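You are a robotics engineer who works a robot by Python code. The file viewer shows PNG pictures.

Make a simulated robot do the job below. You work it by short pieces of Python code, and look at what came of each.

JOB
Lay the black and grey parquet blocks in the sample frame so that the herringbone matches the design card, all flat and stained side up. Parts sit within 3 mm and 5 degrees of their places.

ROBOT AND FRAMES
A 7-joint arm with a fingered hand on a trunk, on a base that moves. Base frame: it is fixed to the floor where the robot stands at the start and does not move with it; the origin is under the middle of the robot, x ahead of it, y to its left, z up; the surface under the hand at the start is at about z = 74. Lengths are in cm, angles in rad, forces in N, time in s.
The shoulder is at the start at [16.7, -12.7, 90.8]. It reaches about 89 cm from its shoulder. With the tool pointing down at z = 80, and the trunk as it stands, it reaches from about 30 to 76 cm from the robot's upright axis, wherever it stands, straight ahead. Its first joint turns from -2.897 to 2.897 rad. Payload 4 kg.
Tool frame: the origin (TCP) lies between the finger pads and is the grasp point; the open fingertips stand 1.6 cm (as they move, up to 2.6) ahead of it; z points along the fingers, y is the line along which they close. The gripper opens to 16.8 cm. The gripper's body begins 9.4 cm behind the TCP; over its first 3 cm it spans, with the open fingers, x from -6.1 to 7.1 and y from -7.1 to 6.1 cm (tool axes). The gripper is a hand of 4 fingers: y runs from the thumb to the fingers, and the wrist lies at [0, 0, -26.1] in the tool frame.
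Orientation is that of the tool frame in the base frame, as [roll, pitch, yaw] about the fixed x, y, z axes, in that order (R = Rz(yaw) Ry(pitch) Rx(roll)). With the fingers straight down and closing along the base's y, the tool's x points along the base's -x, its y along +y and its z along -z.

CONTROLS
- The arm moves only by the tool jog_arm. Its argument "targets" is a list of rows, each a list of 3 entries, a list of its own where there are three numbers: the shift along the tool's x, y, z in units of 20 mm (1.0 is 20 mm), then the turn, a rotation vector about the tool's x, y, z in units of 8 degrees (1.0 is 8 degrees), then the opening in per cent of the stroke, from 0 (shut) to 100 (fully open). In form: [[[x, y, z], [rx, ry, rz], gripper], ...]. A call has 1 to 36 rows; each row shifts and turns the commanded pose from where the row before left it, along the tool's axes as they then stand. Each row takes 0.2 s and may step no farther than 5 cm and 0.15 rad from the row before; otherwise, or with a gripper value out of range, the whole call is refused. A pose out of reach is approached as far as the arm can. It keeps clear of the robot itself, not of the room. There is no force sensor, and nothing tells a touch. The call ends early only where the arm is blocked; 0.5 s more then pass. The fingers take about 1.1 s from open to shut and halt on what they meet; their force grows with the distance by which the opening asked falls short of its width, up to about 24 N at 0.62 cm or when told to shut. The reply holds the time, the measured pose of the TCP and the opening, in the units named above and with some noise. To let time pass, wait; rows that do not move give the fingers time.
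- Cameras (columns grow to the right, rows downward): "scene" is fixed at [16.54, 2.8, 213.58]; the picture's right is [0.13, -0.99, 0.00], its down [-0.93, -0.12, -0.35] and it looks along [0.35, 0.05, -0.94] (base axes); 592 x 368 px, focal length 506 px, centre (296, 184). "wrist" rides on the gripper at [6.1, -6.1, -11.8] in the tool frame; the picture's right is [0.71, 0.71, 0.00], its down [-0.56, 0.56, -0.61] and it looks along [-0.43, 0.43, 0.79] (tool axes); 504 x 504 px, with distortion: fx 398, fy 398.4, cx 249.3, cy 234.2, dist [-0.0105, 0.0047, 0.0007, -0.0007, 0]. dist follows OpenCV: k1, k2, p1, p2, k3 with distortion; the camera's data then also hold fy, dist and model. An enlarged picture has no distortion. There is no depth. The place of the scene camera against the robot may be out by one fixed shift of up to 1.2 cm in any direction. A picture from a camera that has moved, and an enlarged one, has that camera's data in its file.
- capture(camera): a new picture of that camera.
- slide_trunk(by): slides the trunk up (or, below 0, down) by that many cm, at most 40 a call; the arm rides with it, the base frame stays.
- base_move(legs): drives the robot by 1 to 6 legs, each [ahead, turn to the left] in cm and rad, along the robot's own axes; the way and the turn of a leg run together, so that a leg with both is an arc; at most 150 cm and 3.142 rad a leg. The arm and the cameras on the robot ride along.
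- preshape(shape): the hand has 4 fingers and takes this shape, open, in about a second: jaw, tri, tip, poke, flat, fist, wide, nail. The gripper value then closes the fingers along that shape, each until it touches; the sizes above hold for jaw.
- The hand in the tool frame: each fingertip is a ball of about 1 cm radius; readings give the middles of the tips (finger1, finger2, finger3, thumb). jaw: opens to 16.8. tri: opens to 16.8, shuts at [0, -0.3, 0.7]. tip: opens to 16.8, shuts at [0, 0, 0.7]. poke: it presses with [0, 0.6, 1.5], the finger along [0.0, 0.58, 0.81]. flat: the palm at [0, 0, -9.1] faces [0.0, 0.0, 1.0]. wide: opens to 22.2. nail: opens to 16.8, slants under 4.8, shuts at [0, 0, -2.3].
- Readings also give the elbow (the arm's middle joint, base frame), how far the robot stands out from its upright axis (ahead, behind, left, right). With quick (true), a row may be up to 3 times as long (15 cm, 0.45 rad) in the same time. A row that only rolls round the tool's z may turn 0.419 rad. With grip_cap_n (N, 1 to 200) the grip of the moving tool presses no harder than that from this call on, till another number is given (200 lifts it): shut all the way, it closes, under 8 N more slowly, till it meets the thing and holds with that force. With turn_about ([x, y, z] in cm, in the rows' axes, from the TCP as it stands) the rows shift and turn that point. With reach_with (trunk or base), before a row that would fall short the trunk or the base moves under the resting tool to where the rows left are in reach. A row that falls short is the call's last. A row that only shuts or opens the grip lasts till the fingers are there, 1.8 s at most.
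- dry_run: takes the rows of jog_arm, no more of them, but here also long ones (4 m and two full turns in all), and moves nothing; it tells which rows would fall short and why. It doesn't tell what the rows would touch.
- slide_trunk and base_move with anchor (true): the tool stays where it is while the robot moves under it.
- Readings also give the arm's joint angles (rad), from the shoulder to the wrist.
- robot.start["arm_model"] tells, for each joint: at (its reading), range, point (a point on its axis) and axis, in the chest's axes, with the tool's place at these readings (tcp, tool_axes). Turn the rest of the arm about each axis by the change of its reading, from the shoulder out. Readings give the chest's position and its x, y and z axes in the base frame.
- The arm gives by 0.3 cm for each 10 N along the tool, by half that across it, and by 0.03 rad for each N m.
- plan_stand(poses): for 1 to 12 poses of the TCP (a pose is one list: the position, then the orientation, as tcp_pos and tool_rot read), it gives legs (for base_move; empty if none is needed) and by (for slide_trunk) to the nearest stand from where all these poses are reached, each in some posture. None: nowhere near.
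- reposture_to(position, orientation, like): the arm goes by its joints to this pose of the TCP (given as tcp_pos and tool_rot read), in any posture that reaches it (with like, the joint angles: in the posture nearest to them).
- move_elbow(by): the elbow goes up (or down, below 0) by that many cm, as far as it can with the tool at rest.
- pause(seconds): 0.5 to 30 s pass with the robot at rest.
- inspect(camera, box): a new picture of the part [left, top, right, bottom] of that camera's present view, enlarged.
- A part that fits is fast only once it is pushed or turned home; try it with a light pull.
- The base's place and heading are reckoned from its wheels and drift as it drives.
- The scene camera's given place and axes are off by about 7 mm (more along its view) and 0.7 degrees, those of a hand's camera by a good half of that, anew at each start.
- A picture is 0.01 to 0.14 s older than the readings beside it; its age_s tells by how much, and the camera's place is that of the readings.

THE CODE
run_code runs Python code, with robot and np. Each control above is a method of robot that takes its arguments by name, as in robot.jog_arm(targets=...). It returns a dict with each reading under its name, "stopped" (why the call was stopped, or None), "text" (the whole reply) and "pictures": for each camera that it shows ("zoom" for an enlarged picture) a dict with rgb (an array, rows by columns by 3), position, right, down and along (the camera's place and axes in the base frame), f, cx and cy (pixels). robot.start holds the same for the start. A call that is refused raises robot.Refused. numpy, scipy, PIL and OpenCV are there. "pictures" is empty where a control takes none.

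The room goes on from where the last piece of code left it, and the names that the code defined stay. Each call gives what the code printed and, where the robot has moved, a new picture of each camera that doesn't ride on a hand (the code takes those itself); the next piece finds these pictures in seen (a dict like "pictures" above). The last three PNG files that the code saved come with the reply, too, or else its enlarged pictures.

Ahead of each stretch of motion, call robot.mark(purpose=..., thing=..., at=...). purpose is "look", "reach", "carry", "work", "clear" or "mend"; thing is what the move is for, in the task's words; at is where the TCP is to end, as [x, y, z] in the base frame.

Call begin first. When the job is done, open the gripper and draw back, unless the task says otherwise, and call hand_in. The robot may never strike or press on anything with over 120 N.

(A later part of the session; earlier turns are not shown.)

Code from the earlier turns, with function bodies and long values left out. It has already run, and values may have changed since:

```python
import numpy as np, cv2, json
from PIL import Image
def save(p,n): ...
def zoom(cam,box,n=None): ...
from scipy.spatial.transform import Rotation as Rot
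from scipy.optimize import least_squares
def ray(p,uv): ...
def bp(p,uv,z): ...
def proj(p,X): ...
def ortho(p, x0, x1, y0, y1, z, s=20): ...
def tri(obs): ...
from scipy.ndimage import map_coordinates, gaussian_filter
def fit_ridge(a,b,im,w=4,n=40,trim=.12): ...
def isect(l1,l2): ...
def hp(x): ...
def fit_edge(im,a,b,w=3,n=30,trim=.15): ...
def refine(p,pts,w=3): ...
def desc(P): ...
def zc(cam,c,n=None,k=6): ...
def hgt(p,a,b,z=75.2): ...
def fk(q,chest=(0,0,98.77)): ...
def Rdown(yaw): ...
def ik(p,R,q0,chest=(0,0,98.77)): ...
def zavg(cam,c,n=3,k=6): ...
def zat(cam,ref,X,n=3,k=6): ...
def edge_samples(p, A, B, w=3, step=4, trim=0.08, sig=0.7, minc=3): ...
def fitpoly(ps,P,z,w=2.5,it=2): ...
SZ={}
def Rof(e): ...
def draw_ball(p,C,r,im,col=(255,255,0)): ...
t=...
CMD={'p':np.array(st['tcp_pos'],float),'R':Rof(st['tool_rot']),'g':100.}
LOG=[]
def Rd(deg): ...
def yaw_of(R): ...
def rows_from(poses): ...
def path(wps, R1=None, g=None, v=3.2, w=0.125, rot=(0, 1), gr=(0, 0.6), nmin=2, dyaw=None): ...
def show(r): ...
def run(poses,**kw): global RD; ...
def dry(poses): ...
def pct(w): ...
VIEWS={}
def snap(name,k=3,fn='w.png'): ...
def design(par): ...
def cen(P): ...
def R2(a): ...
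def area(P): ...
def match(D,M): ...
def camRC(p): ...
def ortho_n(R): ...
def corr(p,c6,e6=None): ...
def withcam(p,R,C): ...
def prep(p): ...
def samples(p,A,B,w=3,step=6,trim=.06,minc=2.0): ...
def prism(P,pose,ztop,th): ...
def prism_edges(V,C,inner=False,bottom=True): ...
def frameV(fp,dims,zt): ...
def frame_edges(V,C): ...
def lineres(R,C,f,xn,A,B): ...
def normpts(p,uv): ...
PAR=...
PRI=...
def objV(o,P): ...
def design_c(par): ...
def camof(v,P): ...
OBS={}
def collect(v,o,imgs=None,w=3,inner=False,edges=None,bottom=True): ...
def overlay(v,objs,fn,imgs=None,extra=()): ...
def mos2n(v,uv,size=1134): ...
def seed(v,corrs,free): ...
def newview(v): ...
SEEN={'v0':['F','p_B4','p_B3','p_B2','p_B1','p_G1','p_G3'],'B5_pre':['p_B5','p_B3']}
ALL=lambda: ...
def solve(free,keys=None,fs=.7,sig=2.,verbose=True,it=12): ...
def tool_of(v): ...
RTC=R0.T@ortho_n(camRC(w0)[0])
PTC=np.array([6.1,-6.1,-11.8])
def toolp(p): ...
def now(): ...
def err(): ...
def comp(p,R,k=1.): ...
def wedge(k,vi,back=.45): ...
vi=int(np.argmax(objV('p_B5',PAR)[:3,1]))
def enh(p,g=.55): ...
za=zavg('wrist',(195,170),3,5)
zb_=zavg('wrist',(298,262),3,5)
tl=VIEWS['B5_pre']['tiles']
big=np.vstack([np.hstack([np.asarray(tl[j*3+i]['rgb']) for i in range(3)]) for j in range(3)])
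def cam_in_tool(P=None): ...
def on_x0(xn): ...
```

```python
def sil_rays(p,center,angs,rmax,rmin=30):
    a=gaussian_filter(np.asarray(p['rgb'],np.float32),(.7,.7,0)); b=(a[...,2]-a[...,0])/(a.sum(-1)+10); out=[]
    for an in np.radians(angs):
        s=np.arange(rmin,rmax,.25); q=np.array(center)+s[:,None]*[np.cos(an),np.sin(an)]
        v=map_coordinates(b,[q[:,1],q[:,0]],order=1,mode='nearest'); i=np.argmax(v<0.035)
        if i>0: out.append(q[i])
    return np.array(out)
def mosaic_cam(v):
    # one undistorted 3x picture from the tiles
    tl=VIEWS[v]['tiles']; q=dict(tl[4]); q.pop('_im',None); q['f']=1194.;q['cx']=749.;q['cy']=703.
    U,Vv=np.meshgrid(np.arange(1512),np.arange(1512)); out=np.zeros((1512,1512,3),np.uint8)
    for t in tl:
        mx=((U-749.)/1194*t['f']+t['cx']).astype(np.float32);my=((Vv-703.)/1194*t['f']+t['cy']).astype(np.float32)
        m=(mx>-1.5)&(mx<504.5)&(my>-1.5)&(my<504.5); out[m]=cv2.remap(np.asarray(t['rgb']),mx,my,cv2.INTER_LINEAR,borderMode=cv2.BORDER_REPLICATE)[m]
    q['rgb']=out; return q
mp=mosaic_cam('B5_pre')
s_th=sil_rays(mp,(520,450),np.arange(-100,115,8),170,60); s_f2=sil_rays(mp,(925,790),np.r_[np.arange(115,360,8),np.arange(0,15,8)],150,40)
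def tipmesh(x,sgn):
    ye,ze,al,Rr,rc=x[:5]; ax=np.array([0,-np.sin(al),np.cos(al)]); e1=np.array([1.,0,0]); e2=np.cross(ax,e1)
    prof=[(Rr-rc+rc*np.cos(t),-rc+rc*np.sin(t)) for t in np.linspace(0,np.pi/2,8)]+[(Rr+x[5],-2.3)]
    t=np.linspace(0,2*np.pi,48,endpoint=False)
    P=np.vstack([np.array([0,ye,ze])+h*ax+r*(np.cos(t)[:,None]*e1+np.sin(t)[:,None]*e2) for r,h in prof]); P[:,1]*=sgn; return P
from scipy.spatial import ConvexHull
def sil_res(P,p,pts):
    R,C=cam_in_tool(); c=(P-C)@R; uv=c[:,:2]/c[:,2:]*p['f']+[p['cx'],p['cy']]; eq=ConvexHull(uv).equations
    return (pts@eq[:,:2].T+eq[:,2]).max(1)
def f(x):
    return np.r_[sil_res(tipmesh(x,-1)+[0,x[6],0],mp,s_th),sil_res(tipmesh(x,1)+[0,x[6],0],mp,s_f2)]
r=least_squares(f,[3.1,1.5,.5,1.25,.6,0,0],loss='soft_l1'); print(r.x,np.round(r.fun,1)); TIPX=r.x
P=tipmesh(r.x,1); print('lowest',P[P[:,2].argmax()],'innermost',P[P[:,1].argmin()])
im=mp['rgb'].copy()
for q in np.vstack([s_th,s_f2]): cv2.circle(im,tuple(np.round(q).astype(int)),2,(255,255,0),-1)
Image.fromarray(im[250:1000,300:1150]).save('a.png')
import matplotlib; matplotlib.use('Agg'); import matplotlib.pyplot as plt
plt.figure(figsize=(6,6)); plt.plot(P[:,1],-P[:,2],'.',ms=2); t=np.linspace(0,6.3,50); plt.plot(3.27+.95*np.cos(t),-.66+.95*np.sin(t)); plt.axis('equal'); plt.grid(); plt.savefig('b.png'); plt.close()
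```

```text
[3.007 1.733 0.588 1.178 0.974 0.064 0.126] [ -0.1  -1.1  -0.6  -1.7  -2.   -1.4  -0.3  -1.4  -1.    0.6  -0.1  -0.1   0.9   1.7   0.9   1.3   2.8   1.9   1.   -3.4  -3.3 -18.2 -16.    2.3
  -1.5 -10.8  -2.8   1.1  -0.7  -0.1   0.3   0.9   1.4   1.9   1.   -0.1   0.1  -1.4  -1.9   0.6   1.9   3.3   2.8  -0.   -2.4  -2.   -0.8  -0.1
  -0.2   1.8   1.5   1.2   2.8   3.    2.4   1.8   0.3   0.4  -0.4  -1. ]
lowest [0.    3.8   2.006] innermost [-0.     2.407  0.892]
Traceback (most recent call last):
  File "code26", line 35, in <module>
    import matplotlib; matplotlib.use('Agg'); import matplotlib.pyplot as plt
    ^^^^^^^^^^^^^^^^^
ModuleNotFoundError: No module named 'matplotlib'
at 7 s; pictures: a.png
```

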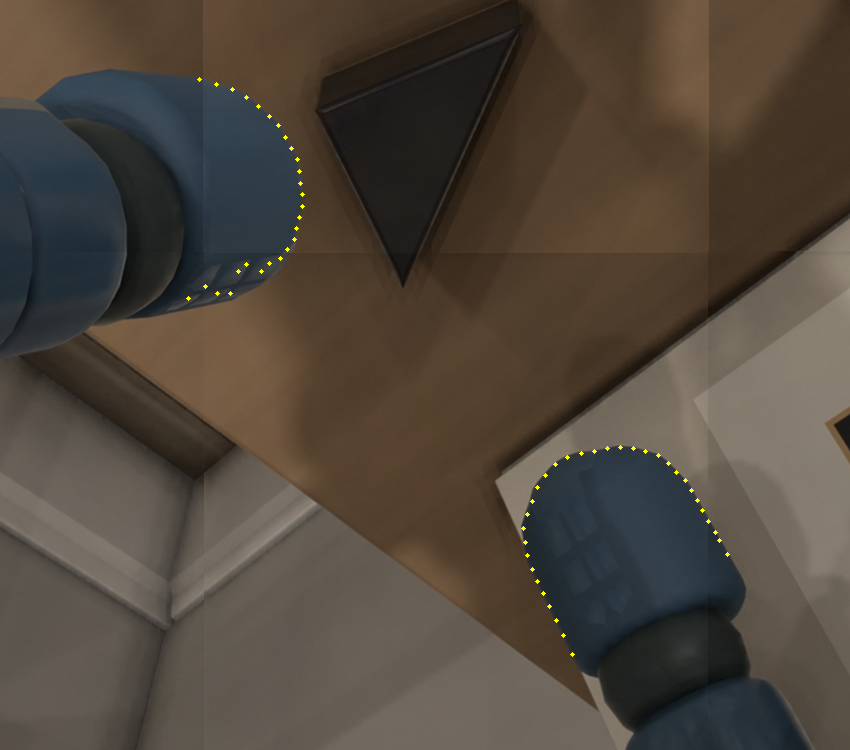

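```python
PRI['p_B5']=None; PRI.pop('p_B5')
def wedge(o,vi,back=.45):
    V=objV(o,PAR)[:3,:2]; a=V[vi]; d1=V[(vi+1)%3]-a; d2=V[(vi+2)%3]-a
    b=d1/np.linalg.norm(d1)+d2/np.linalg.norm(d2); b/=np.linalg.norm(b); s=(V.mean(0)-a)@b-back
    return a+b*s,np.degrees(np.arctan2(b[1],b[0])),s
g,ang,s=wedge('p_B5b',vi,.5); print(g,ang)
robot.mark(purpose='mend',thing='small black triangle block',at=[g[0],g[1],78.4])
p0_=CMD['p'].copy()
pl=path([p0_+[0,0,2.0],p0_+[-.3,0,2.5],[g[0]-.15,g[1]-.1,78.5]],Rot.from_rotvec([-.004,0,.002]).as_matrix()@Rd(ang),CMD['g'],v=.7)
run(pl); print('err',err()); snap('B5_h',fn=None); newview('B5_h'); overlay('B5_h',['p_B5b','p_B3'],'a.png')
```

```text
[ 64.342 -28.741] -89.52198696325463
t 8.8 tcp [64.21, -28.66, 78.58] rot [3.141, 0.005, 1.584] open 3.9 stop None
  cmd [ 64.192 -28.841  78.5  ] err [0.018 0.181 0.08 ] rerr [-0.001 -0.001  0.003] q [1.171, -0.923, 1.08, 0.747, 0.019, 1.312, -0.278]
  tips [[12.44, 0.06, -1.31], [-0.08, 2.73, 0.77], [-12.4, -0.09, -1.26], [-0.02, -2.83, 0.58]] chest [-0.1, 0.14, 99.13] base [0.09, -0.39, 0.002]
err (array([ 0.083,  0.181, -0.082]), array([0.001, 0.002, 0.003]))
at 9 s; pictures: scene, a.png
```

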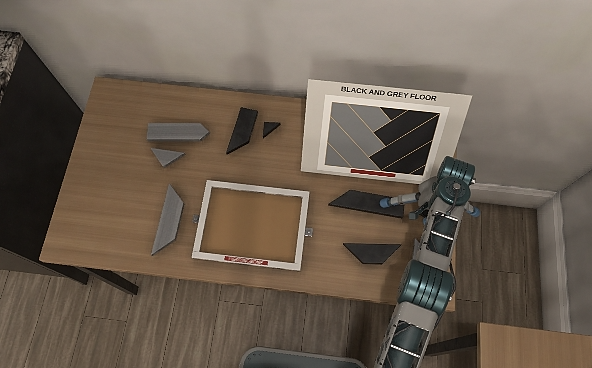

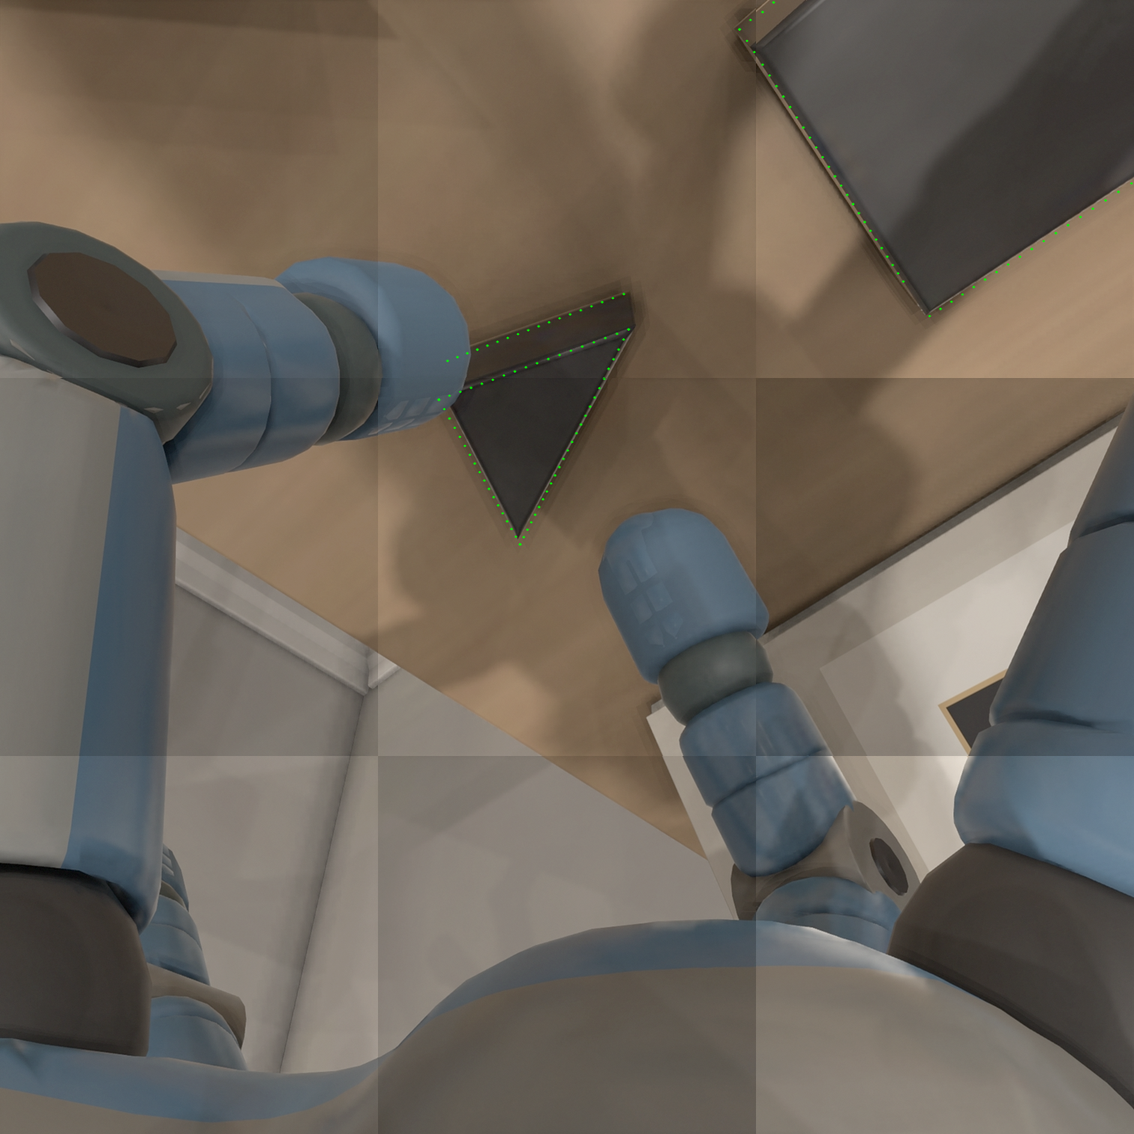

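```python
def add_view(v,objs,ws=(8,3),free=None,verbose=0):
    if 'e_'+v not in PAR: newview(v)
    SEEN[v]=list(objs)
    for w in ws:
        for o in objs: collect(v,o,w=w)
        solve(free or ALL(),fs=max(.7,w/4),verbose=0)
    if verbose: report(v)
def report(v):
    R,C=camof(v,PAR)
    if 'e_'+v in PAR: print(v,'e',PAR['e_'+v].round(4).tolist())
    for (vv,o),ob in OBS.items():
        if vv==v:
            V=objV(o,PAR); print(' ',o,np.round(PAR[o],3).tolist(),' '.join('%d-%d:%d/%.1f'%(e[0],e[1],len(X),np.median(lineres(R,C,f,X,V[e[0]],V[e[1]]))) for e,X,f in ob))
PAR['p_B5c']=PAR['p_B5b'].copy()
add_view('B5_h',['p_B5c','p_B3'],verbose=1); print(PAR['hand'],PAR['zt'],PAR['p_B5b'])
g,ang,s=wedge('p_B5c',vi,.5); ZG=PAR['zt'][0]+2.27
p,R=comp([g[0],g[1],ZG],Rd(ang)); print(g,ang,p)
robot.mark(purpose='reach',thing='small black triangle block',at=[g[0],g[1],ZG])
run(path([p],R,CMD['g'],v=.6)); print('err',err()); snap('B5_g',fn=None); newview('B5_g'); overlay('B5_g',['p_B5c','p_B3'],'a.png')
```

```text
B5_h e [0.0003, -0.0004, 0.0, 0.0182, 0.0285, 0.026]
  p_B5c [64.602, -29.063, -0.416] 3-4:37/-0.2 1-2:32/-0.3 2-0:40/-2.0
  p_B3 [65.486, -12.925, 2.298] 4-5:40/0.1 1-2:40/-0.0
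[-0.     0.006 -0.     0.386 -0.018  0.428] [73.918] [ 64.576 -29.219  -0.384]
[ 64.418 -28.559] -91.33432165576691 [ 64.334 -28.74   76.27 ]
t 10.1 tcp [64.32, -28.69, 76.23] rot [3.137, 0.003, 1.546] open 3.9 stop None
  cmd [ 64.334 -28.74   76.27 ] err [-0.014  0.05  -0.04 ] rerr [-0.002 -0.003  0.001] q [1.175, -0.925, 1.114, 0.763, 0.01, 1.26, -0.234]
  tips [[12.44, 0.06, -1.31], [-0.08, 2.73, 0.77], [-12.4, -0.09, -1.26], [-0.02, -2.83, 0.58]] chest [-0.09, 0.12, 99.13] base [0.09, -0.39, 0.002]
err (array([-0.048,  0.163, -0.091]), array([-0.001,  0.002,  0.001]))
at 10 s; pictures: scene, a.png
```

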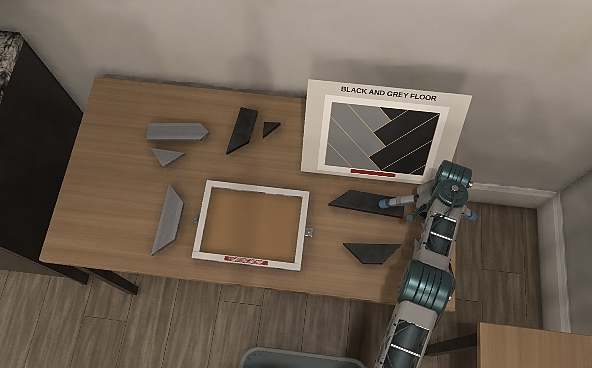

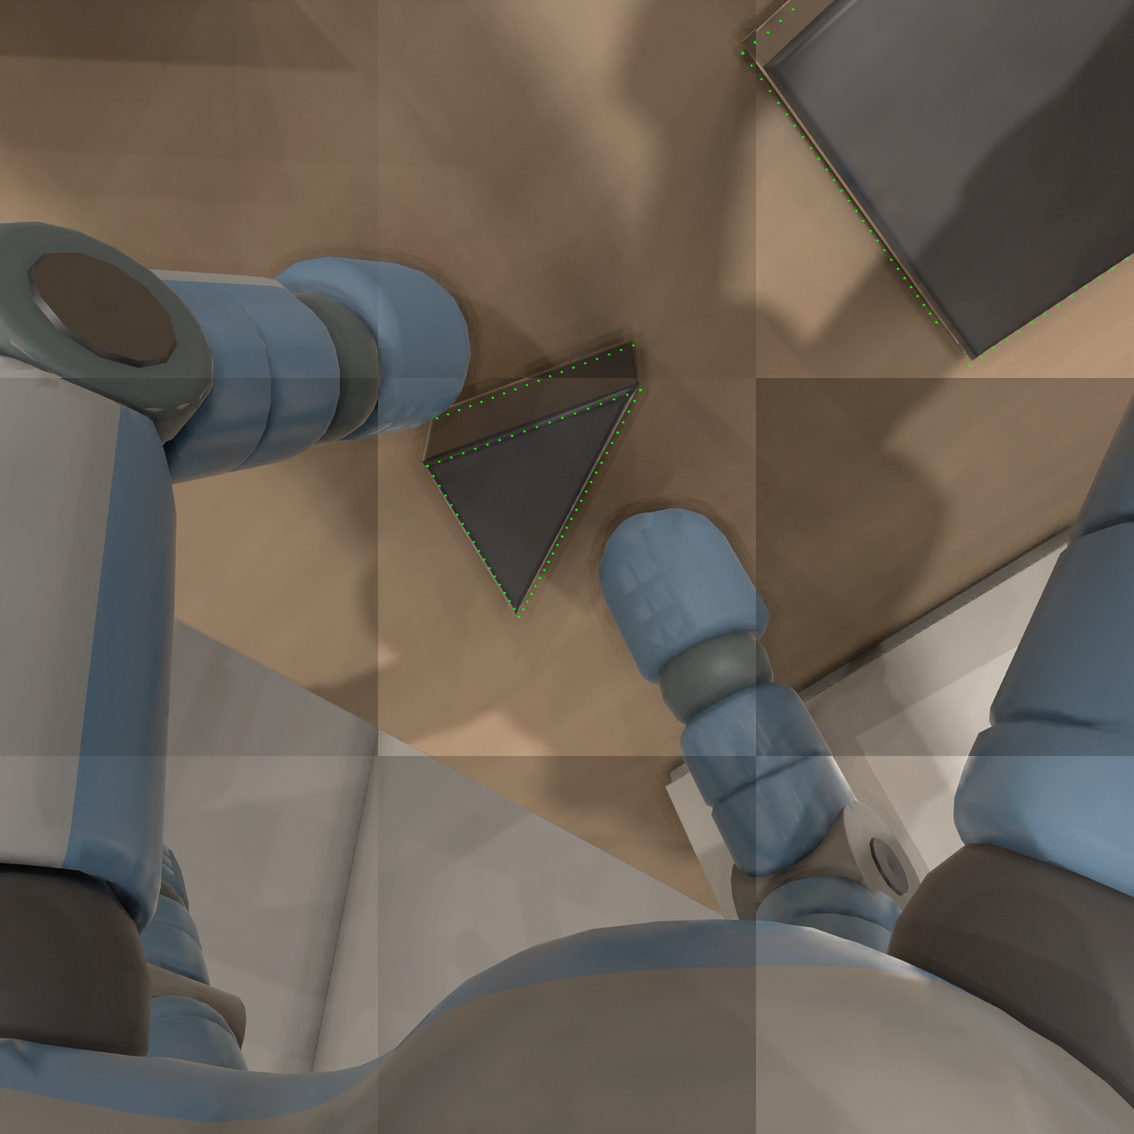

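```python
def newview(v):
    rd=VIEWS[v]['rd']; Rt,pt=tool_of(v); Rr=Rof(rd['tool_rot']); pr=np.array(rd['tcp_pos'])
    m=.5*np.r_[Rot.from_matrix(Rr@Rt.T).as_rotvec(),(pr+Rr@PTC)-(pt+Rt@PTC)]
    PAR['e_'+v]=m.copy(); PRI['e_'+v]=(m,np.array([.0015]*3+[.055]*3))
for v in VIEWS: newview(v)
solve(ALL(),verbose=0); add_view('B5_h',['p_B5c','p_B3']); add_view('B5_g',['p_B5c','p_B3'],verbose=1); print(PAR['hand'],PAR['zt'])
def grip(g,cap=None,n=1):
    kw={} if cap is None else dict(grip_cap_n=cap)
    return run([(CMD['p'].copy(),CMD['R'].copy(),g)]*n,**kw)
grip(0,7); snap('B5_c',fn=None); newview('B5_c'); overlay('B5_c',['p_B5c','p_B3'],'a.png')
```

```text
B5_g e [-0.0014, -0.0022, 0.001, -0.0013, -0.0324, 0.0077]
  p_B5c [64.492, -29.089, -0.417] 3-4:35/0.2 1-2:39/-0.1 2-0:40/-0.0
  p_B3 [65.441, -12.965, 2.296] 4-5:40/0.0 1-2:27/0.1
[-0.001  0.005  0.001  0.371 -0.011  0.439] [74.018]
t 11.8 tcp [64.31, -28.69, 76.25] rot [3.137, 0.003, 1.546] open 1.59 stop None
  cmd [ 64.334 -28.74   76.27 ] err [-0.024  0.05  -0.02 ] rerr [-0.002 -0.003  0.001] q [1.175, -0.925, 1.114, 0.764, 0.01, 1.26, -0.234]
  tips [[11.5, -0.03, -0.53], [-0.03, 1.64, 0.71], [-11.46, 0.04, -0.59], [0.01, -1.9, 0.56]] chest [-0.1, 0.12, 99.13] base [0.09, -0.39, 0.002]
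at 12 s; pictures: scene, a.png
```

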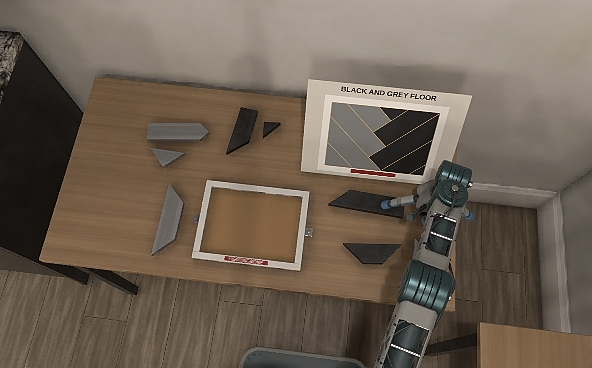

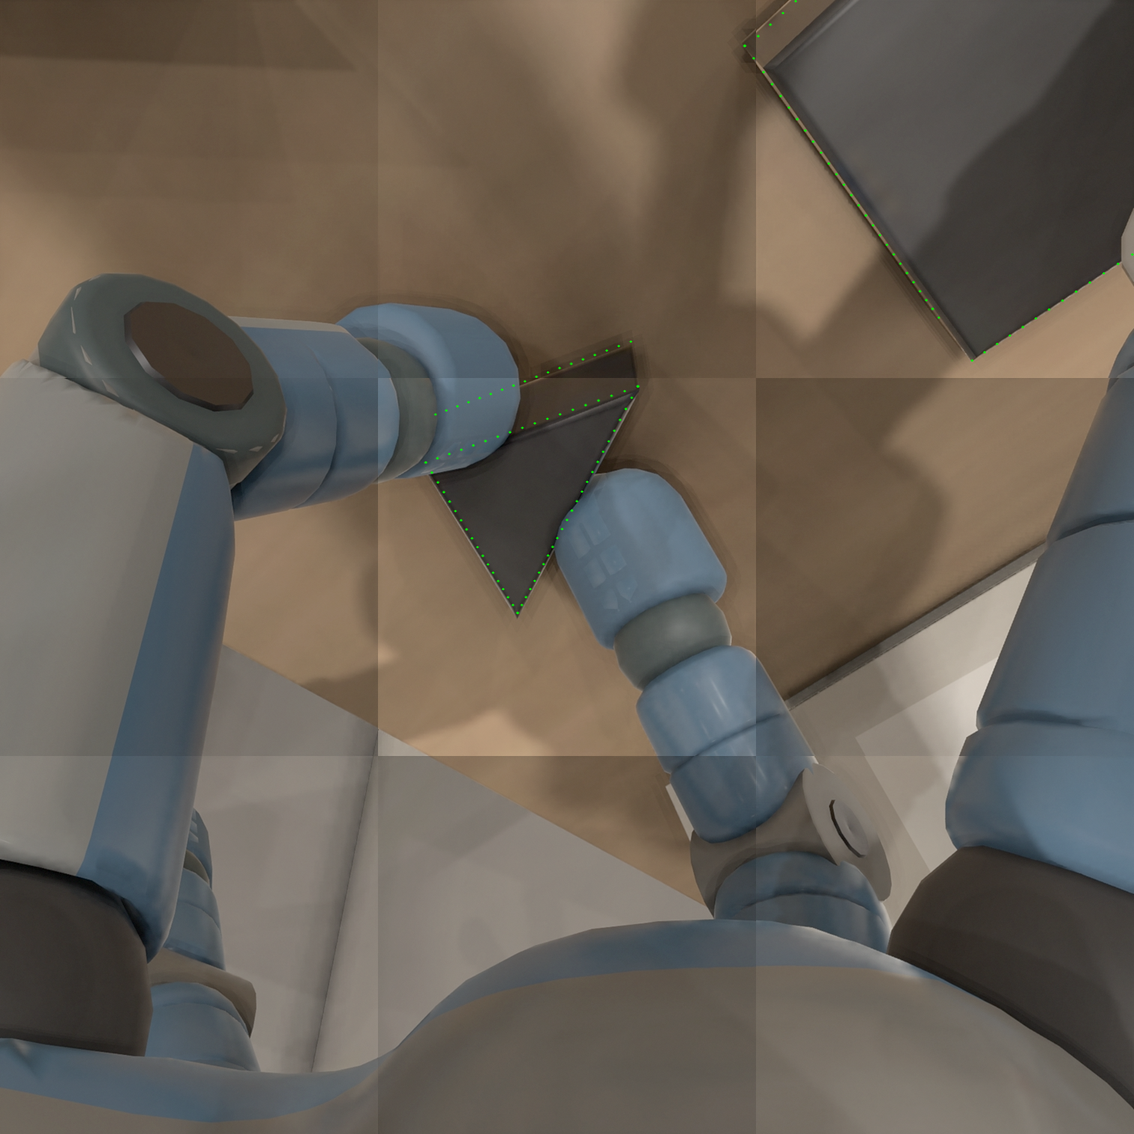

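```python
def T4(R,p):
    T=np.eye(4);T[:3,:3]=R;T[:3,3]=p;return T
def Tx(T,V): return V@T[:3,:3].T+T[:3,3]
def Rz(a): return Rot.from_euler('z',a).as_matrix()
def localV(k): return prism(design_c(PAR['des'])[k],np.zeros(3),PAR['th'][0],PAR['th'][0])   # origin: centroid of the underside
def tool_est(v):
    R,C=camof(v,PAR); Rc,Cc=cam_in_tool(); Rt=R@Rc.T; return T4(Rt,C-Rt@Cc)
def world_T(o,z): return T4(Rz(PAR[o][2]),[PAR[o][0],PAR[o][1],z])
HELD={}
def fit_held(v,k,T0,sig=(.01,.01,.1,.3,.3,.03),ws=(8,3),inner=False,Tp=None,verbose=True):
    # T0: tool <- piece; the prior is centred on Tp (or T0), in the piece's axes
    Rc,Cc=cam_in_tool(); L=localV(k); Tp=T0 if Tp is None else Tp
    D=np.linalg.inv(Tp)@T0; x=np.r_[Rot.from_matrix(D[:3,:3]).as_rotvec(),D[:3,3]]
    mk=lambda x:Tp@T4(Rot.from_rotvec(x[:3]).as_matrix(),x[3:])
    for w in ws:
        V=Tx(mk(x),L); ob=[]
        for e in prism_edges(V,Cc,inner):
            X=[normpts(p,uv) for p in VIEWS[v]['tiles'] for uv in [samples(withcam(p,Rc,Cc),V[e[0]],V[e[1]],w)] if len(uv)]
            if X and sum(map(len,X))>=4:
                X=np.vstack(X); ob.append((e,X[np.linspace(0,len(X)-1,min(len(X),60)).astype(int)]))
        fs=max(.7,w/4)
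        def rr(x):
            V=Tx(mk(x),L); return np.concatenate([lineres(Rc,Cc,1190,X,V[e[0]],V[e[1]]) for e,X in ob])
        for _ in range(12):
            r=rr(x); J=np.array([(rr(x+1e-5*np.eye(6)[j])-r)/1e-5 for j in range(6)]).T; wt=1/(1+(r/fs)**2)/4; Wp=np.diag(1/np.array(sig)**2)
            A=J.T@(J*wt[:,None])+Wp; x=x-np.linalg.solve(A,J.T@(wt*r)+Wp@x)
    V=Tx(mk(x),L)
    if verbose: print('held',k,'d',x.round(4).tolist(),'sd',np.sqrt(np.diag(np.linalg.inv(A))).round(3).tolist(),' '.join('%d-%d:%d/%.1f'%(e[0],e[1],len(X),np.median(lineres(Rc,Cc,1190,X,V[e[0]],V[e[1]]))) for e,X in ob))
    return mk(x)
def target_T(k,d=(0,0),h=0.,dth=0.):
    F=PAR['F']; c=R2(F[2])@(cen(design_c(PAR['des'])[k])+np.array(d))+F[:2]
    return T4(Rz(F[2]+dth),[c[0],c[1],PAR['zt'][0]+PAR['dims'][3]-1.0+h])
PAR['p_B5d']=PAR['p_B5c'].copy(); add_view('B5_c',['p_B5d','p_B3'],ws=(10,3),verbose=1)
Th=np.linalg.inv(tool_est('B5_c'))@world_T('p_B5d',PAR['zt'][0]); print(Th)
Th0=fit_held('B5_c','B5',Th); HELD['B5']=Th
Tt=target_T('B5',(.1,.1),1.8)@np.linalg.inv(Th); print(Tt[:3,3],yaw_of(Tt[:3,:3]))
robot.mark(purpose='carry',thing='small black triangle block',at=(Tt[:3,3]-[0,0,.8]).tolist())
c=CMD['p'].copy(); e=Tt[:3,3]
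pl=path([c+[0,0,1.5]],v=.8)
save_cmd=dict(CMD); CMD['p']=pl[-1][0]
pl=pl[:-1]+path([c+[-.5,1,4.2],(c+e)/2+[0,0,4],e+[.8,-1.8,1.2],e],Rd(yaw_of(Tt[:3,:3])),v=3.2); CMD.update(save_cmd)
dry(pl); run(pl); print('err',err()); snap('B5_p',fn=None); newview('B5_p')
overlay('B5_p',['F'],'a.png',extra=[Tx(tool_est('B5_p')@Th,localV('B5'))])
```

```text
B5_c e [-0.0008, -0.0023, 0.0002, 0.0045, -0.0391, 0.0006]
  p_B5d [64.553, -29.147, -0.414] 3-4:18/0.1 1-2:36/-0.0 2-0:40/0.1
  p_B3 [65.431, -12.966, 2.296] 4-5:40/-0.0 1-2:24/-0.0
[[-0.38   0.925 -0.002 -0.514]
 [ 0.925  0.38   0.003  0.258]
 [ 0.003 -0.001 -1.     2.182]
 [ 0.     0.     0.     1.   ]]
held B5 d [0.0004, 0.0054, -0.0002, -0.0059, 0.0006, 0.0036] sd [0.008, 0.007, 0.003, 0.019, 0.016, 0.025] 3-4:16/0.0 1-2:36/-0.0 2-0:40/0.1
[46.173  8.463 78.499] -67.30561043070185
23 every row is in reach
fingertips at the last pose, as now bent (base frame): [[41.8, 19.2, 79.1], [47.7, 9.2, 77.8], [50.6, -2.0, 79.1], [44.5, 7.8, 77.9]]
t 16.9 tcp [46.28, 8.52, 78.47] rot [3.141, -0.005, 1.965] open 1.59 stop None
  cmd [46.173  8.463 78.499] err [ 0.107  0.057 -0.029] rerr [ 0.005  0.001 -0.002] q [1.461, -2.035, 0.702, 1.433, -0.009, 1.005, 0.188]
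  tips [[9.8, -0.08, 0.43], [0.06, 1.56, 0.65], [-9.95, -0.05, 0.56], [-0.07, -1.8, 0.57]] chest [0.08, 0.03, 99.04] base [0.09, -0.39, 0.002]
err (array([ 0.021,  0.054, -0.118]), array([ 0.005,  0.003, -0.001]))
at 17 s; pictures: scene, a.png
```

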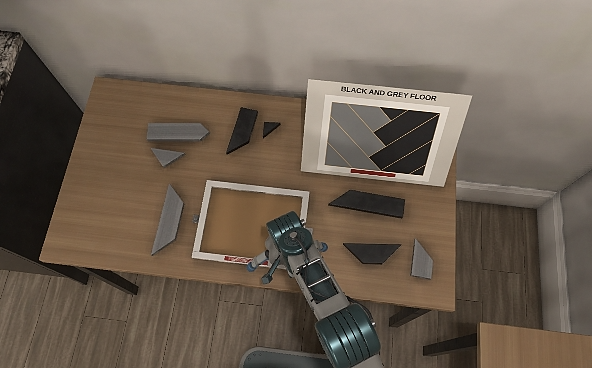

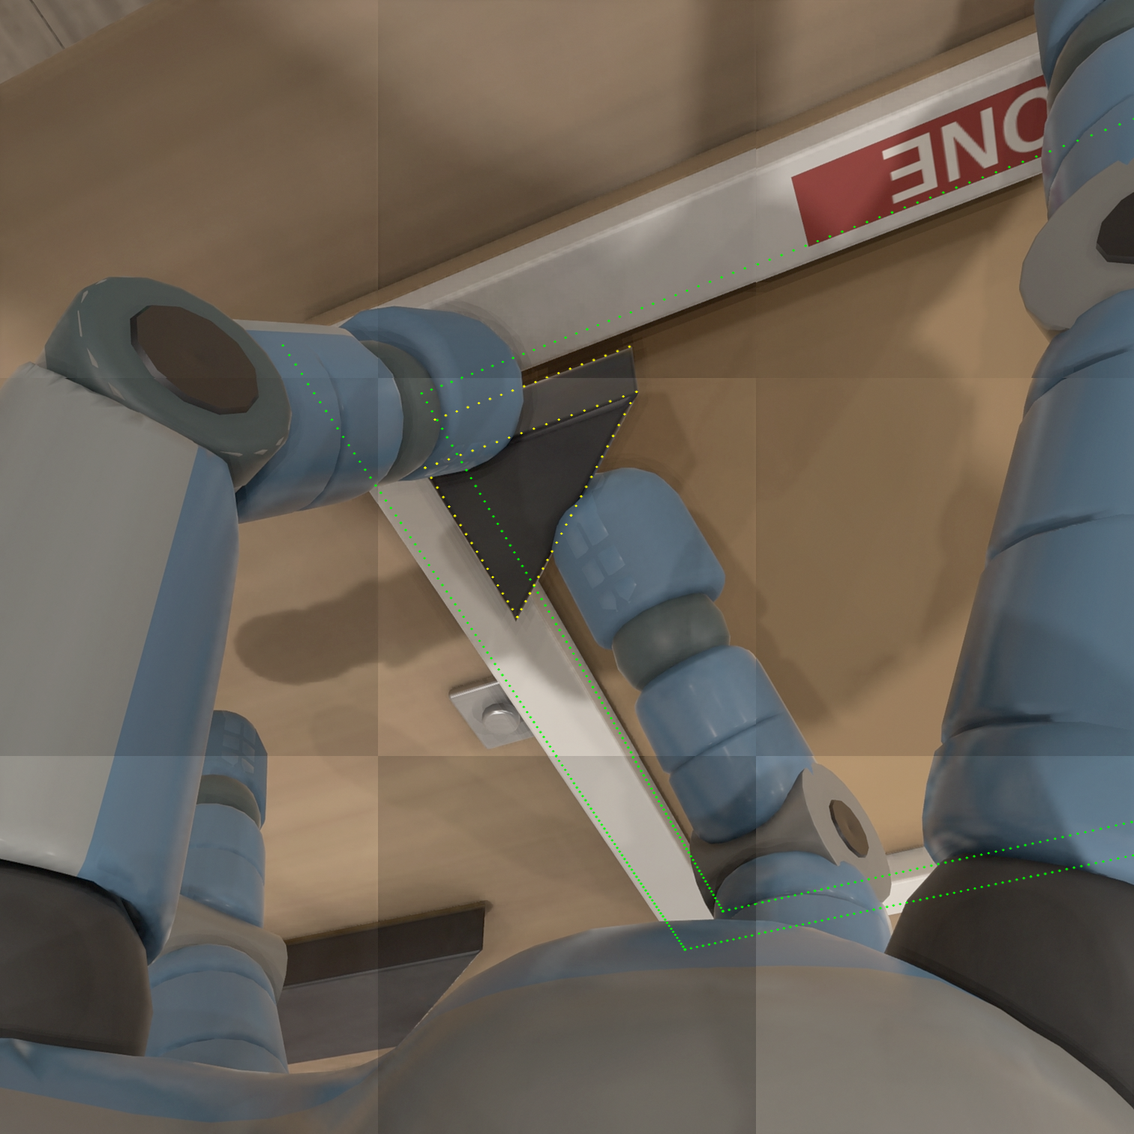

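```python
def frame_edges(V,C):
    E=[]
    for i in range(4):
        j=(i+1)%4; nr=np.cross(V[j]-V[i],[0,0,1.]); nr/=np.linalg.norm(nr)
        vo=nr@(C-V[i])/np.linalg.norm(C-V[i]); vi=-nr@(C-V[8+i])/np.linalg.norm(C-V[8+i])
        if vo<=0: E.append((i,j))
        if vi<=0: E.append((8+i,8+j))
        elif vi>.25: E.append((8+i,8+j))
    return E
OCC={}
_collect=collect
def collect(v,o,imgs=None,w=3,inner=False,edges=None,bottom=True):
    R,C=camof(v,PAR); V=objV(o,PAR)
    E=edges if edges is not None else (frame_edges(V,C) if o[0]=='F' else prism_edges(V,C,inner,bottom))
    imgs=VIEWS[v]['tiles'] if imgs is None else imgs; out=[]
    hulls=[]
    for name,Vo in OCC.get(v,{}).items():
        if name==o: continue
        c=(Vo()-C)@R
        if c[:,2].min()>1: hulls.append(ConvexHull(c[:,:2]/c[:,2:]).equations)
    for e in E:
        X=[]
        for p in imgs:
            uv=samples(withcam(p,R,C),V[e[0]],V[e[1]],w)
            if len(uv): X.append(normpts(p,uv))
        if not X: continue
        X=np.vstack(X)
        for h in hulls: X=X[(X[:,:2]@h[:,:2].T+h[:,2]).max(1)>4/imgs[0]['f']]
        if len(X)>=4: out.append((e,X[np.linspace(0,len(X)-1,min(len(X),40)).astype(int)],imgs[0]['f']))
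    OBS[(v,o)]=out; return out
OCC['B5_p']={'held':lambda Th=Th:Tx(tool_est('B5_p')@Th,localV('B5'))}
PAR['e_B5_p'][3]-=.45
add_view('B5_p',['F','p_B3'],ws=(10,5,3),verbose=1)
solve(ALL(),verbose=1)
print([(k,PAR[k].round(3).tolist()) for k in PAR if k[:2]=='e_'])
Th1=fit_held('B5_p','B5',Th)
overlay('B5_p',['F','p_B3'],'a.png',extra=[Tx(tool_est('B5_p')@Th1,localV('B5'))])
a=robot.capture(camera='wrist')['pictures']['wrist']; print(np.abs(gaussian_filter(np.float32(a['rgb'])-np.float32(VIEWS['B5_p']['full']['rgb']),(2,2,0))).max())
```

```text
B5_p e [0.0008, 0.0008, -0.0022, 0.0756, -0.0505, -0.0118]
  F [54.885, 20.256, 0.008] 9-10:15/0.3 10-11:40/0.0
  p_B3 [65.482, -12.862, 2.297] 2-3:27/0.3 7-4:40/-0.2
scene [0.0029, 0.0026, 0.0018, -0.1785, 0.3343, -0.0494] +- [0.003, 0.002, 0.002, 0.34, 0.36, 0.227]
hand [0.0011, 0.0057, 0.0006, 0.4394, 0.0084, 0.4569] +- [0.001, 0.002, 0.002, 0.071, 0.078, 0.084]
zt [73.9756] +- [0.112]
th [1.5008] +- [0.009]
F [54.8854, 20.2564, 0.008] +- [0.105, 0.094, 0.002]
dims [19.636, 26.6825, 1.7983, 1.462] +- [0.038, 0.056, 0.01, 0.036]
des [26.6214, 19.524, 7.5872, -0.6744, 7.8381, 0.032] +- [0.061, 0.075, 0.033, 0.067, 0.021, 0.008]
p_G1 [72.4981, 49.0557, 0.7576] +- [0.163, 0.161, 0.005]
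p_G2 [53.2192, 43.9631, 2.3373] +- [0.146, 0.133, 0.003]
p_G3 [80.868, 47.7505, -2.2308] +- [0.169, 0.169, 0.003]
p_G4 [49.9672, -27.9501, -0.8455] +- [0.063, 0.062, 0.004]
p_B1 [85.8862, 19.8934, -2.2833] +- [0.138, 0.13, 0.009]
p_B2 [84.5941, 27.8268, -2.4718] +- [0.147, 0.138, 0.003]
p_B3 [65.4824, -12.8625, 2.2971] +- [0.077, 0.073, 0.002]
p_B4 [51.1614, -14.2975, -0.6797] +- [0.062, 0.061, 0.003]
p_B5 [66.3685, -29.3013, -0.3726] +- [0.076, 0.076, 0.004]
p_B5b [64.601, -29.1045, -0.3834] +- [0.073, 0.077, 0.004]
p_B5c [64.5522, -29.0379, -0.4156] +- [0.072, 0.076, 0.003]
p_B5d [64.6194, -29.1007, -0.4132] +- [0.073, 0.078, 0.004]
[('e_v0', [0.001, -0.001, 0.001, -0.024, 0.002, 0.087]), ('e_B5_pre', [-0.0, -0.001, -0.0, -0.059, 0.001, -0.06]), ('e_B5_at', [-0.001, -0.001, -0.001, 0.015, 0.045, -0.108]), ('e_B5_h', [-0.0, -0.001, -0.001, -0.083, 0.068, 0.126]), ('e_B5_g', [-0.001, -0.002, 0.001, -0.013, -0.021, 0.006]), ('e_B5_c', [-0.001, -0.002, 0.0, -0.006, -0.025, -0.003]), ('e_B5_p', [0.001, 0.001, -0.002, 0.075, -0.049, -0.012])]
held B5 d [-0.005, 0.0045, 0.0006, 0.0401, 0.04, 0.0222] sd [0.008, 0.007, 0.003, 0.018, 0.016, 0.024] 3-4:17/0.3 1-2:38/0.1 2-0:36/0.2
8.431952
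at 17 s; pictures: a.png
```

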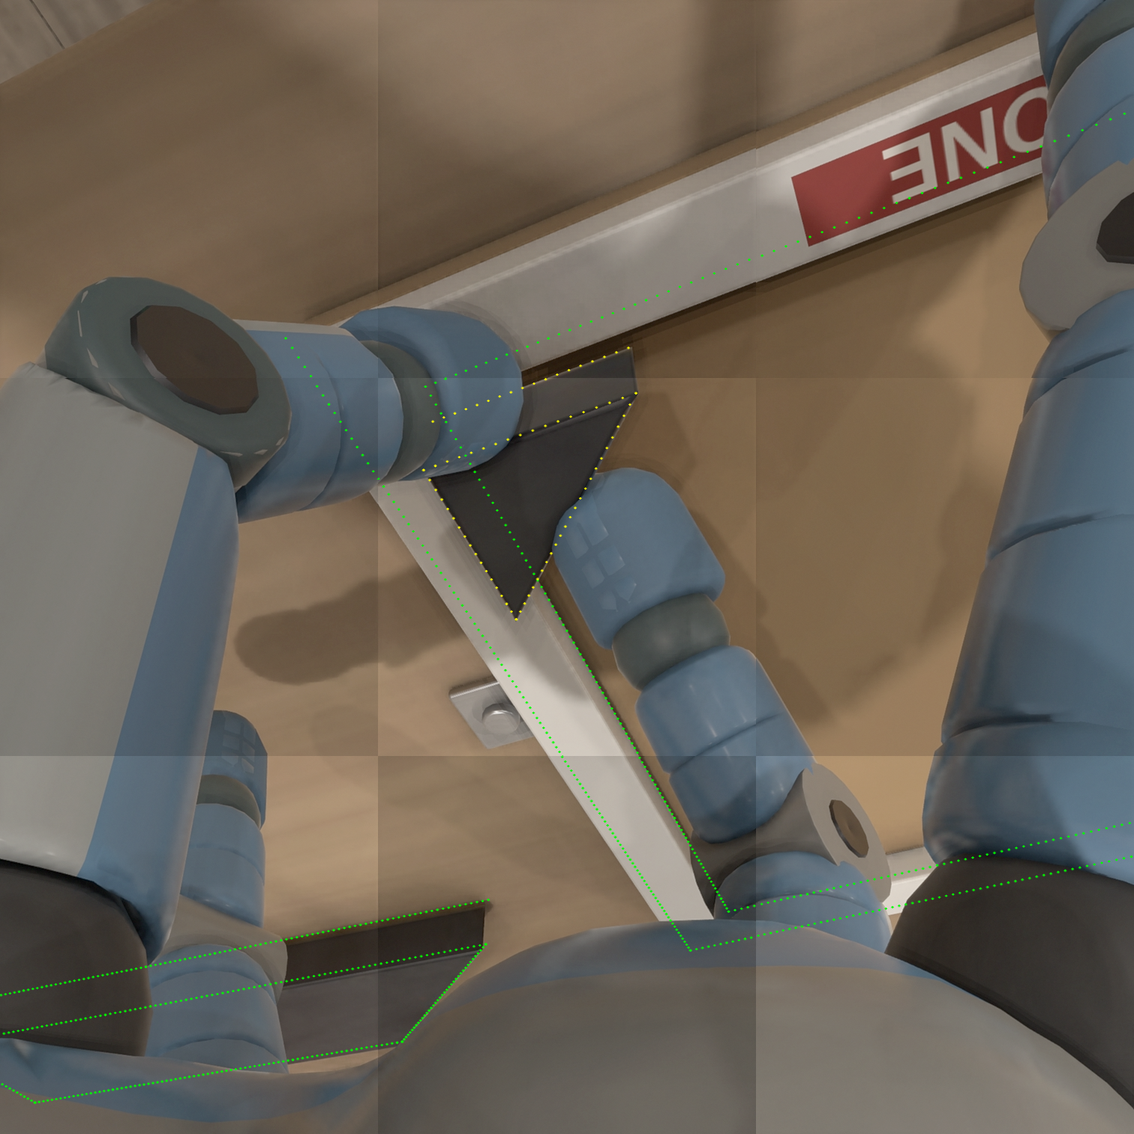

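```python
def samples(p,A,B,w=3,step=6,trim=.06,minc=2.0,kind=None,inside=None):
    im=p['_im']; R,C=camRC(p); A=np.array(A);B=np.array(B)
    da,db=(A-C)@R[:,2],(B-C)@R[:,2]
    if max(da,db)<3: return np.zeros((0,2))
    if da<3: A=A+(B-A)*(3-da)/(db-da)
    elif db<3: B=B+(A-B)*(3-db)/(da-db)
    a,b=proj(p,[A,B]); Lp=np.linalg.norm(b-a)
    if Lp<10: return np.zeros((0,2))
    n=int(np.clip(Lp/step,4,1500)); tr=min(max(trim*.3 if Lp<1000 else 0,(w+3)/Lp),.4); ts=np.linspace(tr,1-tr,n); c=a+ts[:,None]*(b-a)
    d=(b-a)/Lp; nn=np.array([-d[1],d[0]])
    if inside is not None:
        M=A if da>db else B
        if (proj(p,M+.05*inside)[0]-proj(p,M)[0])@nn>0: nn=-nn      # nn points away from the object
    m=(w+3)*np.abs(nn)+4
    c=c[(c[:,0]>m[0])&(c[:,1]>m[1])&(c[:,0]<im.shape[1]-m[0]-1)&(c[:,1]<im.shape[0]-m[1]-1)]
    if len(c)==0: return np.zeros((0,2))
    s=np.arange(-w-3,w+3.01,.25); q=c[:,None,:]+s[None,:,None]*nn
    V=[cv2.remap(im,(q[...,0]+o*d[0]).astype(np.float32),(q[...,1]+o*d[1]).astype(np.float32),cv2.INTER_LINEAR) for o in (-3,-1.5,0,1.5,3)]
    v=np.mean(V,0); g=np.linalg.norm(v[:,4:]-v[:,:-4],axis=-1); g=gaussian_filter(g,(0,1.5),mode='nearest')[:,10:-10]; s2=s[12:-12]
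    gt=np.linalg.norm(V[4]-V[0],axis=-1)[:,12:-12]/6
    vi,vo=v[:,:-24],v[:,24:]; ri=(vi[...,2]+1)/(vi[...,0]+1); ro=(vo[...,2]+1)/(vo[...,0]+1); li=vi.mean(-1); lo_=vo.mean(-1)
    val=np.ones(g.shape,bool)
    if kind=='white': val=(ri>.72)&(ri<1.05)&(((ro<ri-.12)&(vo[...,1]>.6*vo[...,0]))|(lo_<.55*li))&(li>45)
    if kind=='whitefoot': val=(ri>.62)&(ri<1.05)&(ro<ri-.1)
    if kind=='black': val=(li<lo_)&(li<95)
    if kind=='grey': val=(ri>.7)&((ro<ri-.1)|(np.abs(li-lo_)>.2*li))
    pk=np.zeros(g.shape,bool); pk[:,1:-1]=(g[:,1:-1]>=g[:,:-2])&(g[:,1:-1]>=g[:,2:])
    gg=np.where(val&pk,g,0); i=gg.argmax(1); ar=np.arange(len(i)); gm=gg[ar,i]
    blue=(ri[ar,i]>1.2)|(ro[ar,i]>1.2)
    ok=(gm>minc)&(gt[ar,i]<.2*gm)&~blue
    i=np.clip(i,1,len(s2)-2); y0,y1,y2=g[ar,i-1],g[ar,i],g[ar,i+1]; off=np.clip(.25*.5*(y0-y2)/(y0-2*y1+y2-1e-9),-.25,.25)
    return (c+(s2[i]+off)[:,None]*nn)[ok]
def frameV(fp,dims,zt):
    Hi,Wi,rail,h,dep=dims; S_=np.array([[1,1],[-1,1],[-1,-1],[1,-1]])
    I=S_*[Hi/2,Wi/2]; O=S_*[Hi/2+rail,Wi/2+rail]; f=lambda P,z:np.c_[P@R2(fp[2]).T+fp[:2],np.full(4,z)]
    return np.vstack([f(O,zt+h),f(O,zt+h-dep),f(I,zt+h),f(I,zt+h-dep)])
PAR['dims']=np.r_[PAR['dims'][:4],1.0]; PRI['dims']=(np.array([19.6,26.6,1.8,1.5,1.0]),np.array([.3,.3,.02,.1,.05]))
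def frame_edges(V,C):
    E=[]
    for i in range(4):
        j=(i+1)%4; nr=np.cross(V[j]-V[i],[0,0,1.]); nr/=np.linalg.norm(nr)
        vo=nr@(C-V[i])/np.linalg.norm(C-V[i]); vi=-nr@(C-V[8+i])/np.linalg.norm(C-V[8+i])
        E.append((i,j) if vo<=0 else (4+i,4+j)); E.append((8+i,8+j) if vi<=0 else (12+i,12+j))
    return E
def edge_kind(o,V,e):
    if o[0]=='F':
        i=e[0]%4; nr=np.cross(V[(i+1)%4]-V[i],[0,0,1.]); nr/=np.linalg.norm(nr)
        ins=-nr if e[0]<8 else nr
        return ('white',ins) if e[0]//4 in (0,2) else ('whitefoot',np.array([0,0,1.]))
    n=len(V)//2; ins=V.mean(0)-(V[e[0]]+V[e[1]])/2
    return ('black' if o[2]=='B' else 'grey'),ins/np.linalg.norm(ins)
def collect(v,o,imgs=None,w=3,inner=False,edges=None,bottom=True):
    R,C=camof(v,PAR); V=objV(o,PAR)
    E=edges if edges is not None else (frame_edges(V,C) if o[0]=='F' else prism_edges(V,C,inner,bottom))
    imgs=VIEWS[v]['tiles'] if imgs is None else imgs; out=[]
    hulls=[]
    for name,Vo in OCC.get(v,{}).items():
        if name==o: continue
        c=(Vo()-C)@R
        if c[:,2].min()>1: hulls.append(ConvexHull(c[:,:2]/c[:,2:]).equations)
    cams=[withcam(p,R,C) for p in imgs]
    for e in E:
        X=[]; kind,ins=edge_kind(o,V,e)
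        for p in cams:
            uv=samples(p,V[e[0]],V[e[1]],w,kind=kind,inside=ins)
            if len(uv): X.append(normpts(p,uv))
        if not X: continue
        X=np.vstack(X)
        for h in hulls: X=X[(X[:,:2]@h[:,:2].T+h[:,2]).max(1)>4/imgs[0]['f']]
        if len(X)>=5: out.append((e,X[np.linspace(0,len(X)-1,min(len(X),40)).astype(int)],imgs[0]['f']))
    OBS[(v,o)]=out; return out
OBS[('B5_p','F')]=[];OBS[('B5_p','p_B3')]=[]
solve(ALL(),verbose=0); collect('v0','F',w=4); collect('scene','F',SZ['F'],3); solve(ALL(),verbose=0)
add_view('B5_p',['F','p_B3'],ws=(40,10,3),verbose=1)
solve(ALL(),verbose=2)
overlay('B5_p',['F','p_B3'],'a.png',extra=[Tx(tool_est('B5_p')@Th1,localV('B5'))])
```

```text
B5_p e [-0.0001, -0.0002, -0.0007, -0.0119, 0.055, 0.0428]
  F [55.047, 19.734, 0.002] 5-6:40/-0.1 9-10:40/0.1 2-3:40/-0.0 14-15:40/0.1 15-12:8/2.2
  p_B3 [65.369, -13.128, 2.291] 2-3:27/0.1 7-4:40/4.3
scene [0.0051, 0.0024, 0.0077, 0.3277, 0.6546, 1.0501] +- [0.003, 0.002, 0.002, 0.324, 0.346, 0.224]
hand [-0.0005, 0.0024, 0.0052, 0.268, -0.0096, 0.4377] +- [0.001, 0.002, 0.002, 0.07, 0.077, 0.084]
zt [74.1332] +- [0.11]
th [1.5038] +- [0.009]
F [55.0498, 19.7388, 0.0017] +- [0.102, 0.094, 0.002]
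dims [19.4817, 26.4644, 1.7692, 1.5547, 0.9317] +- [0.039, 0.054, 0.01, 0.039, 0.023]
des [26.4079, 19.4084, 7.5504, -0.6948, 7.7813, 0.038] +- [0.059, 0.073, 0.032, 0.067, 0.021, 0.008]
p_G1 [72.7285, 48.2412, 0.7513] +- [0.159, 0.159, 0.005]
p_G2 [53.5644, 43.2762, 2.3323] +- [0.142, 0.132, 0.003]
p_G3 [81.0327, 46.903, -2.237] +- [0.166, 0.166, 0.003]
p_G4 [49.8977, -27.9919, -0.8512] +- [0.062, 0.061, 0.004]
p_B1 [85.8276, 19.2271, -2.2892] +- [0.135, 0.128, 0.009]
p_B2 [84.5968, 27.1052, -2.4776] +- [0.144, 0.135, 0.003]
p_B3 [65.3696, -13.1266, 2.291] +- [0.075, 0.072, 0.002]
p_B4 [51.1571, -14.4791, -0.6857] +- [0.06, 0.061, 0.003]
p_B5 [66.1492, -29.4282, -0.3796] +- [0.075, 0.075, 0.004]
e_v0 [-0.0001, 0.0009, 0.0004, 0.0197, -0.0068, -0.0049] +- [0.001, 0.001, 0.001, 0.054, 0.054, 0.045]
e_B5_pre [-0.0006, -0.0003, -0.0004, -0.0774, -0.0135, -0.0708] +- [0.001, 0.001, 0.001, 0.038, 0.035, 0.042]
e_B5_at [-0.0012, -0.001, -0.0009, 0.0193, 0.0288, -0.1027] +- [0.001, 0.001, 0.001, 0.035, 0.031, 0.037]
p_B5b [64.4099, -29.2106, -0.3889] +- [0.071, 0.076, 0.004]
e_B5_h [-0.0002, -0.0014, -0.0009, -0.067, 0.0538, 0.1275] +- [0.001, 0.001, 0.001, 0.033, 0.031, 0.033]
p_B5c [64.3595, -29.148, -0.4216] +- [0.07, 0.075, 0.003]
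e_B5_g [-0.0016, -0.0024, 0.0009, 0.0079, -0.0447, 0.0297] +- [0.001, 0.001, 0.001, 0.032, 0.03, 0.03]
e_B5_c [-0.0009, -0.0025, 0.0002, 0.0165, -0.0486, 0.0182] +- [0.001, 0.001, 0.001, 0.036, 0.03, 0.036]
p_B5d [64.4269, -29.2094, -0.4192] +- [0.071, 0.077, 0.004]
e_B5_p [0.0, -0.0002, -0.0007, -0.0125, 0.0559, 0.0413] +- [0.001, 0.001, 0.001, 0.051, 0.049, 0.044]
('scene', 'p_G1') 3-4:21/-0.2 4-5:21/-0.0 2-0:34/-0.0
('scene', 'p_G2') 4-5:26/0.0 5-6:40/0.1 2-3:23/0.0 3-0:40/0.1
('scene', 'p_G3') 0-1:11/0.0 1-2:40/-0.2 2-3:16/-0.2 8-9:40/-0.1 9-5:10/-0.6
('scene', 'p_G4') 4-5:36/-0.1 5-6:17/-0.2 2-3:17/0.0 3-0:28/-0.2
('scene', 'p_B1') 0-1:16/0.1 1-2:14/0.3 5-3:21/0.1
('scene', 'p_B2') 0-1:17/-0.1 1-2:40/0.1 6-7:25/-0.1 7-4:30/0.2
('scene', 'p_B3') 0-1:16/0.4 1-2:40/-0.0 2-3:25/-0.3 7-4:40/0.0
('scene', 'p_B4') 4-5:27/-0.3 5-6:18/0.3 6-7:24/-0.2 3-0:40/0.3
('scene', 'p_B5') 3-4:12/0.2 1-2:11/-0.1 2-0:17/0.1
('scene', 'F') 0-1:40/0.1 12-13:40/0.1 5-6:40/-0.0 9-10:40/0.0 6-7:40/-0.1 10-11:40/-0.0 3-0:40/-0.3 15-12:40/0.2
('v0', 'F') 0-1:39/0.2 12-13:40/-0.4 5-6:40/0.1 9-10:40/-0.0 6-7:40/0.5 10-11:40/-0.3 3-0:40/-0.3 15-12:40/0.3
('v0', 'p_B4') 4-5:25/0.2 3-0:40/-0.1
('v0', 'p_B3') 1-2:33/-0.1 2-3:34/-0.0 7-4:40/-0.4
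('v0', 'p_B2') 0-1:10/0.1 1-2:39/0.3 6-7:22/1.7 7-4:23/0.5
('v0', 'p_B1') 0-1:14/0.3 1-2:9/0.1 5-3:20/1.2
('v0', 'p_G1') 0-1:11/0.8 4-5:8/2.4 2-0:18/0.1
('v0', 'p_G3') 0-1:6/-1.0 1-2:15/0.3 8-9:31/-0.2 9-5:9/2.1
('B5_pre', 'p_B5') 3-4:34/0.0 1-2:30/0.2 2-0:39/0.3
('B5_pre', 'p_B3') 4-5:23/-0.1 1-2:40/-0.0
('B5_at', 'p_B3') 4-5:40/0.0 1-2:36/0.0
('B5_at', 'p_B5b') 3-4:36/0.1 1-2:17/0.1 2-0:40/0.2
('B5_h', 'p_B5c') 3-4:36/-0.2 1-2:32/-0.3 2-0:40/-0.2
('B5_h', 'p_B3') 4-5:40/-0.0 1-2:40/-0.1
('B5_g', 'p_B5c') 3-4:35/0.1 1-2:39/-0.1 2-0:40/-0.1
('B5_g', 'p_B3') 4-5:40/0.0 1-2:27/0.1
('B5_c', 'p_B5d') 3-4:18/0.0 1-2:36/-0.1 2-0:40/0.1
('B5_c', 'p_B3') 4-5:40/-0.0 1-2:24/-0.0
('B5_p', 'F') 5-6:40/-0.1 9-10:40/0.1 2-3:40/-0.0 14-15:40/0.1 15-12:8/2.4
('B5_p', 'p_B3') 2-3:27/0.1 7-4:40/4.5
at 17 s; pictures: a.png
```

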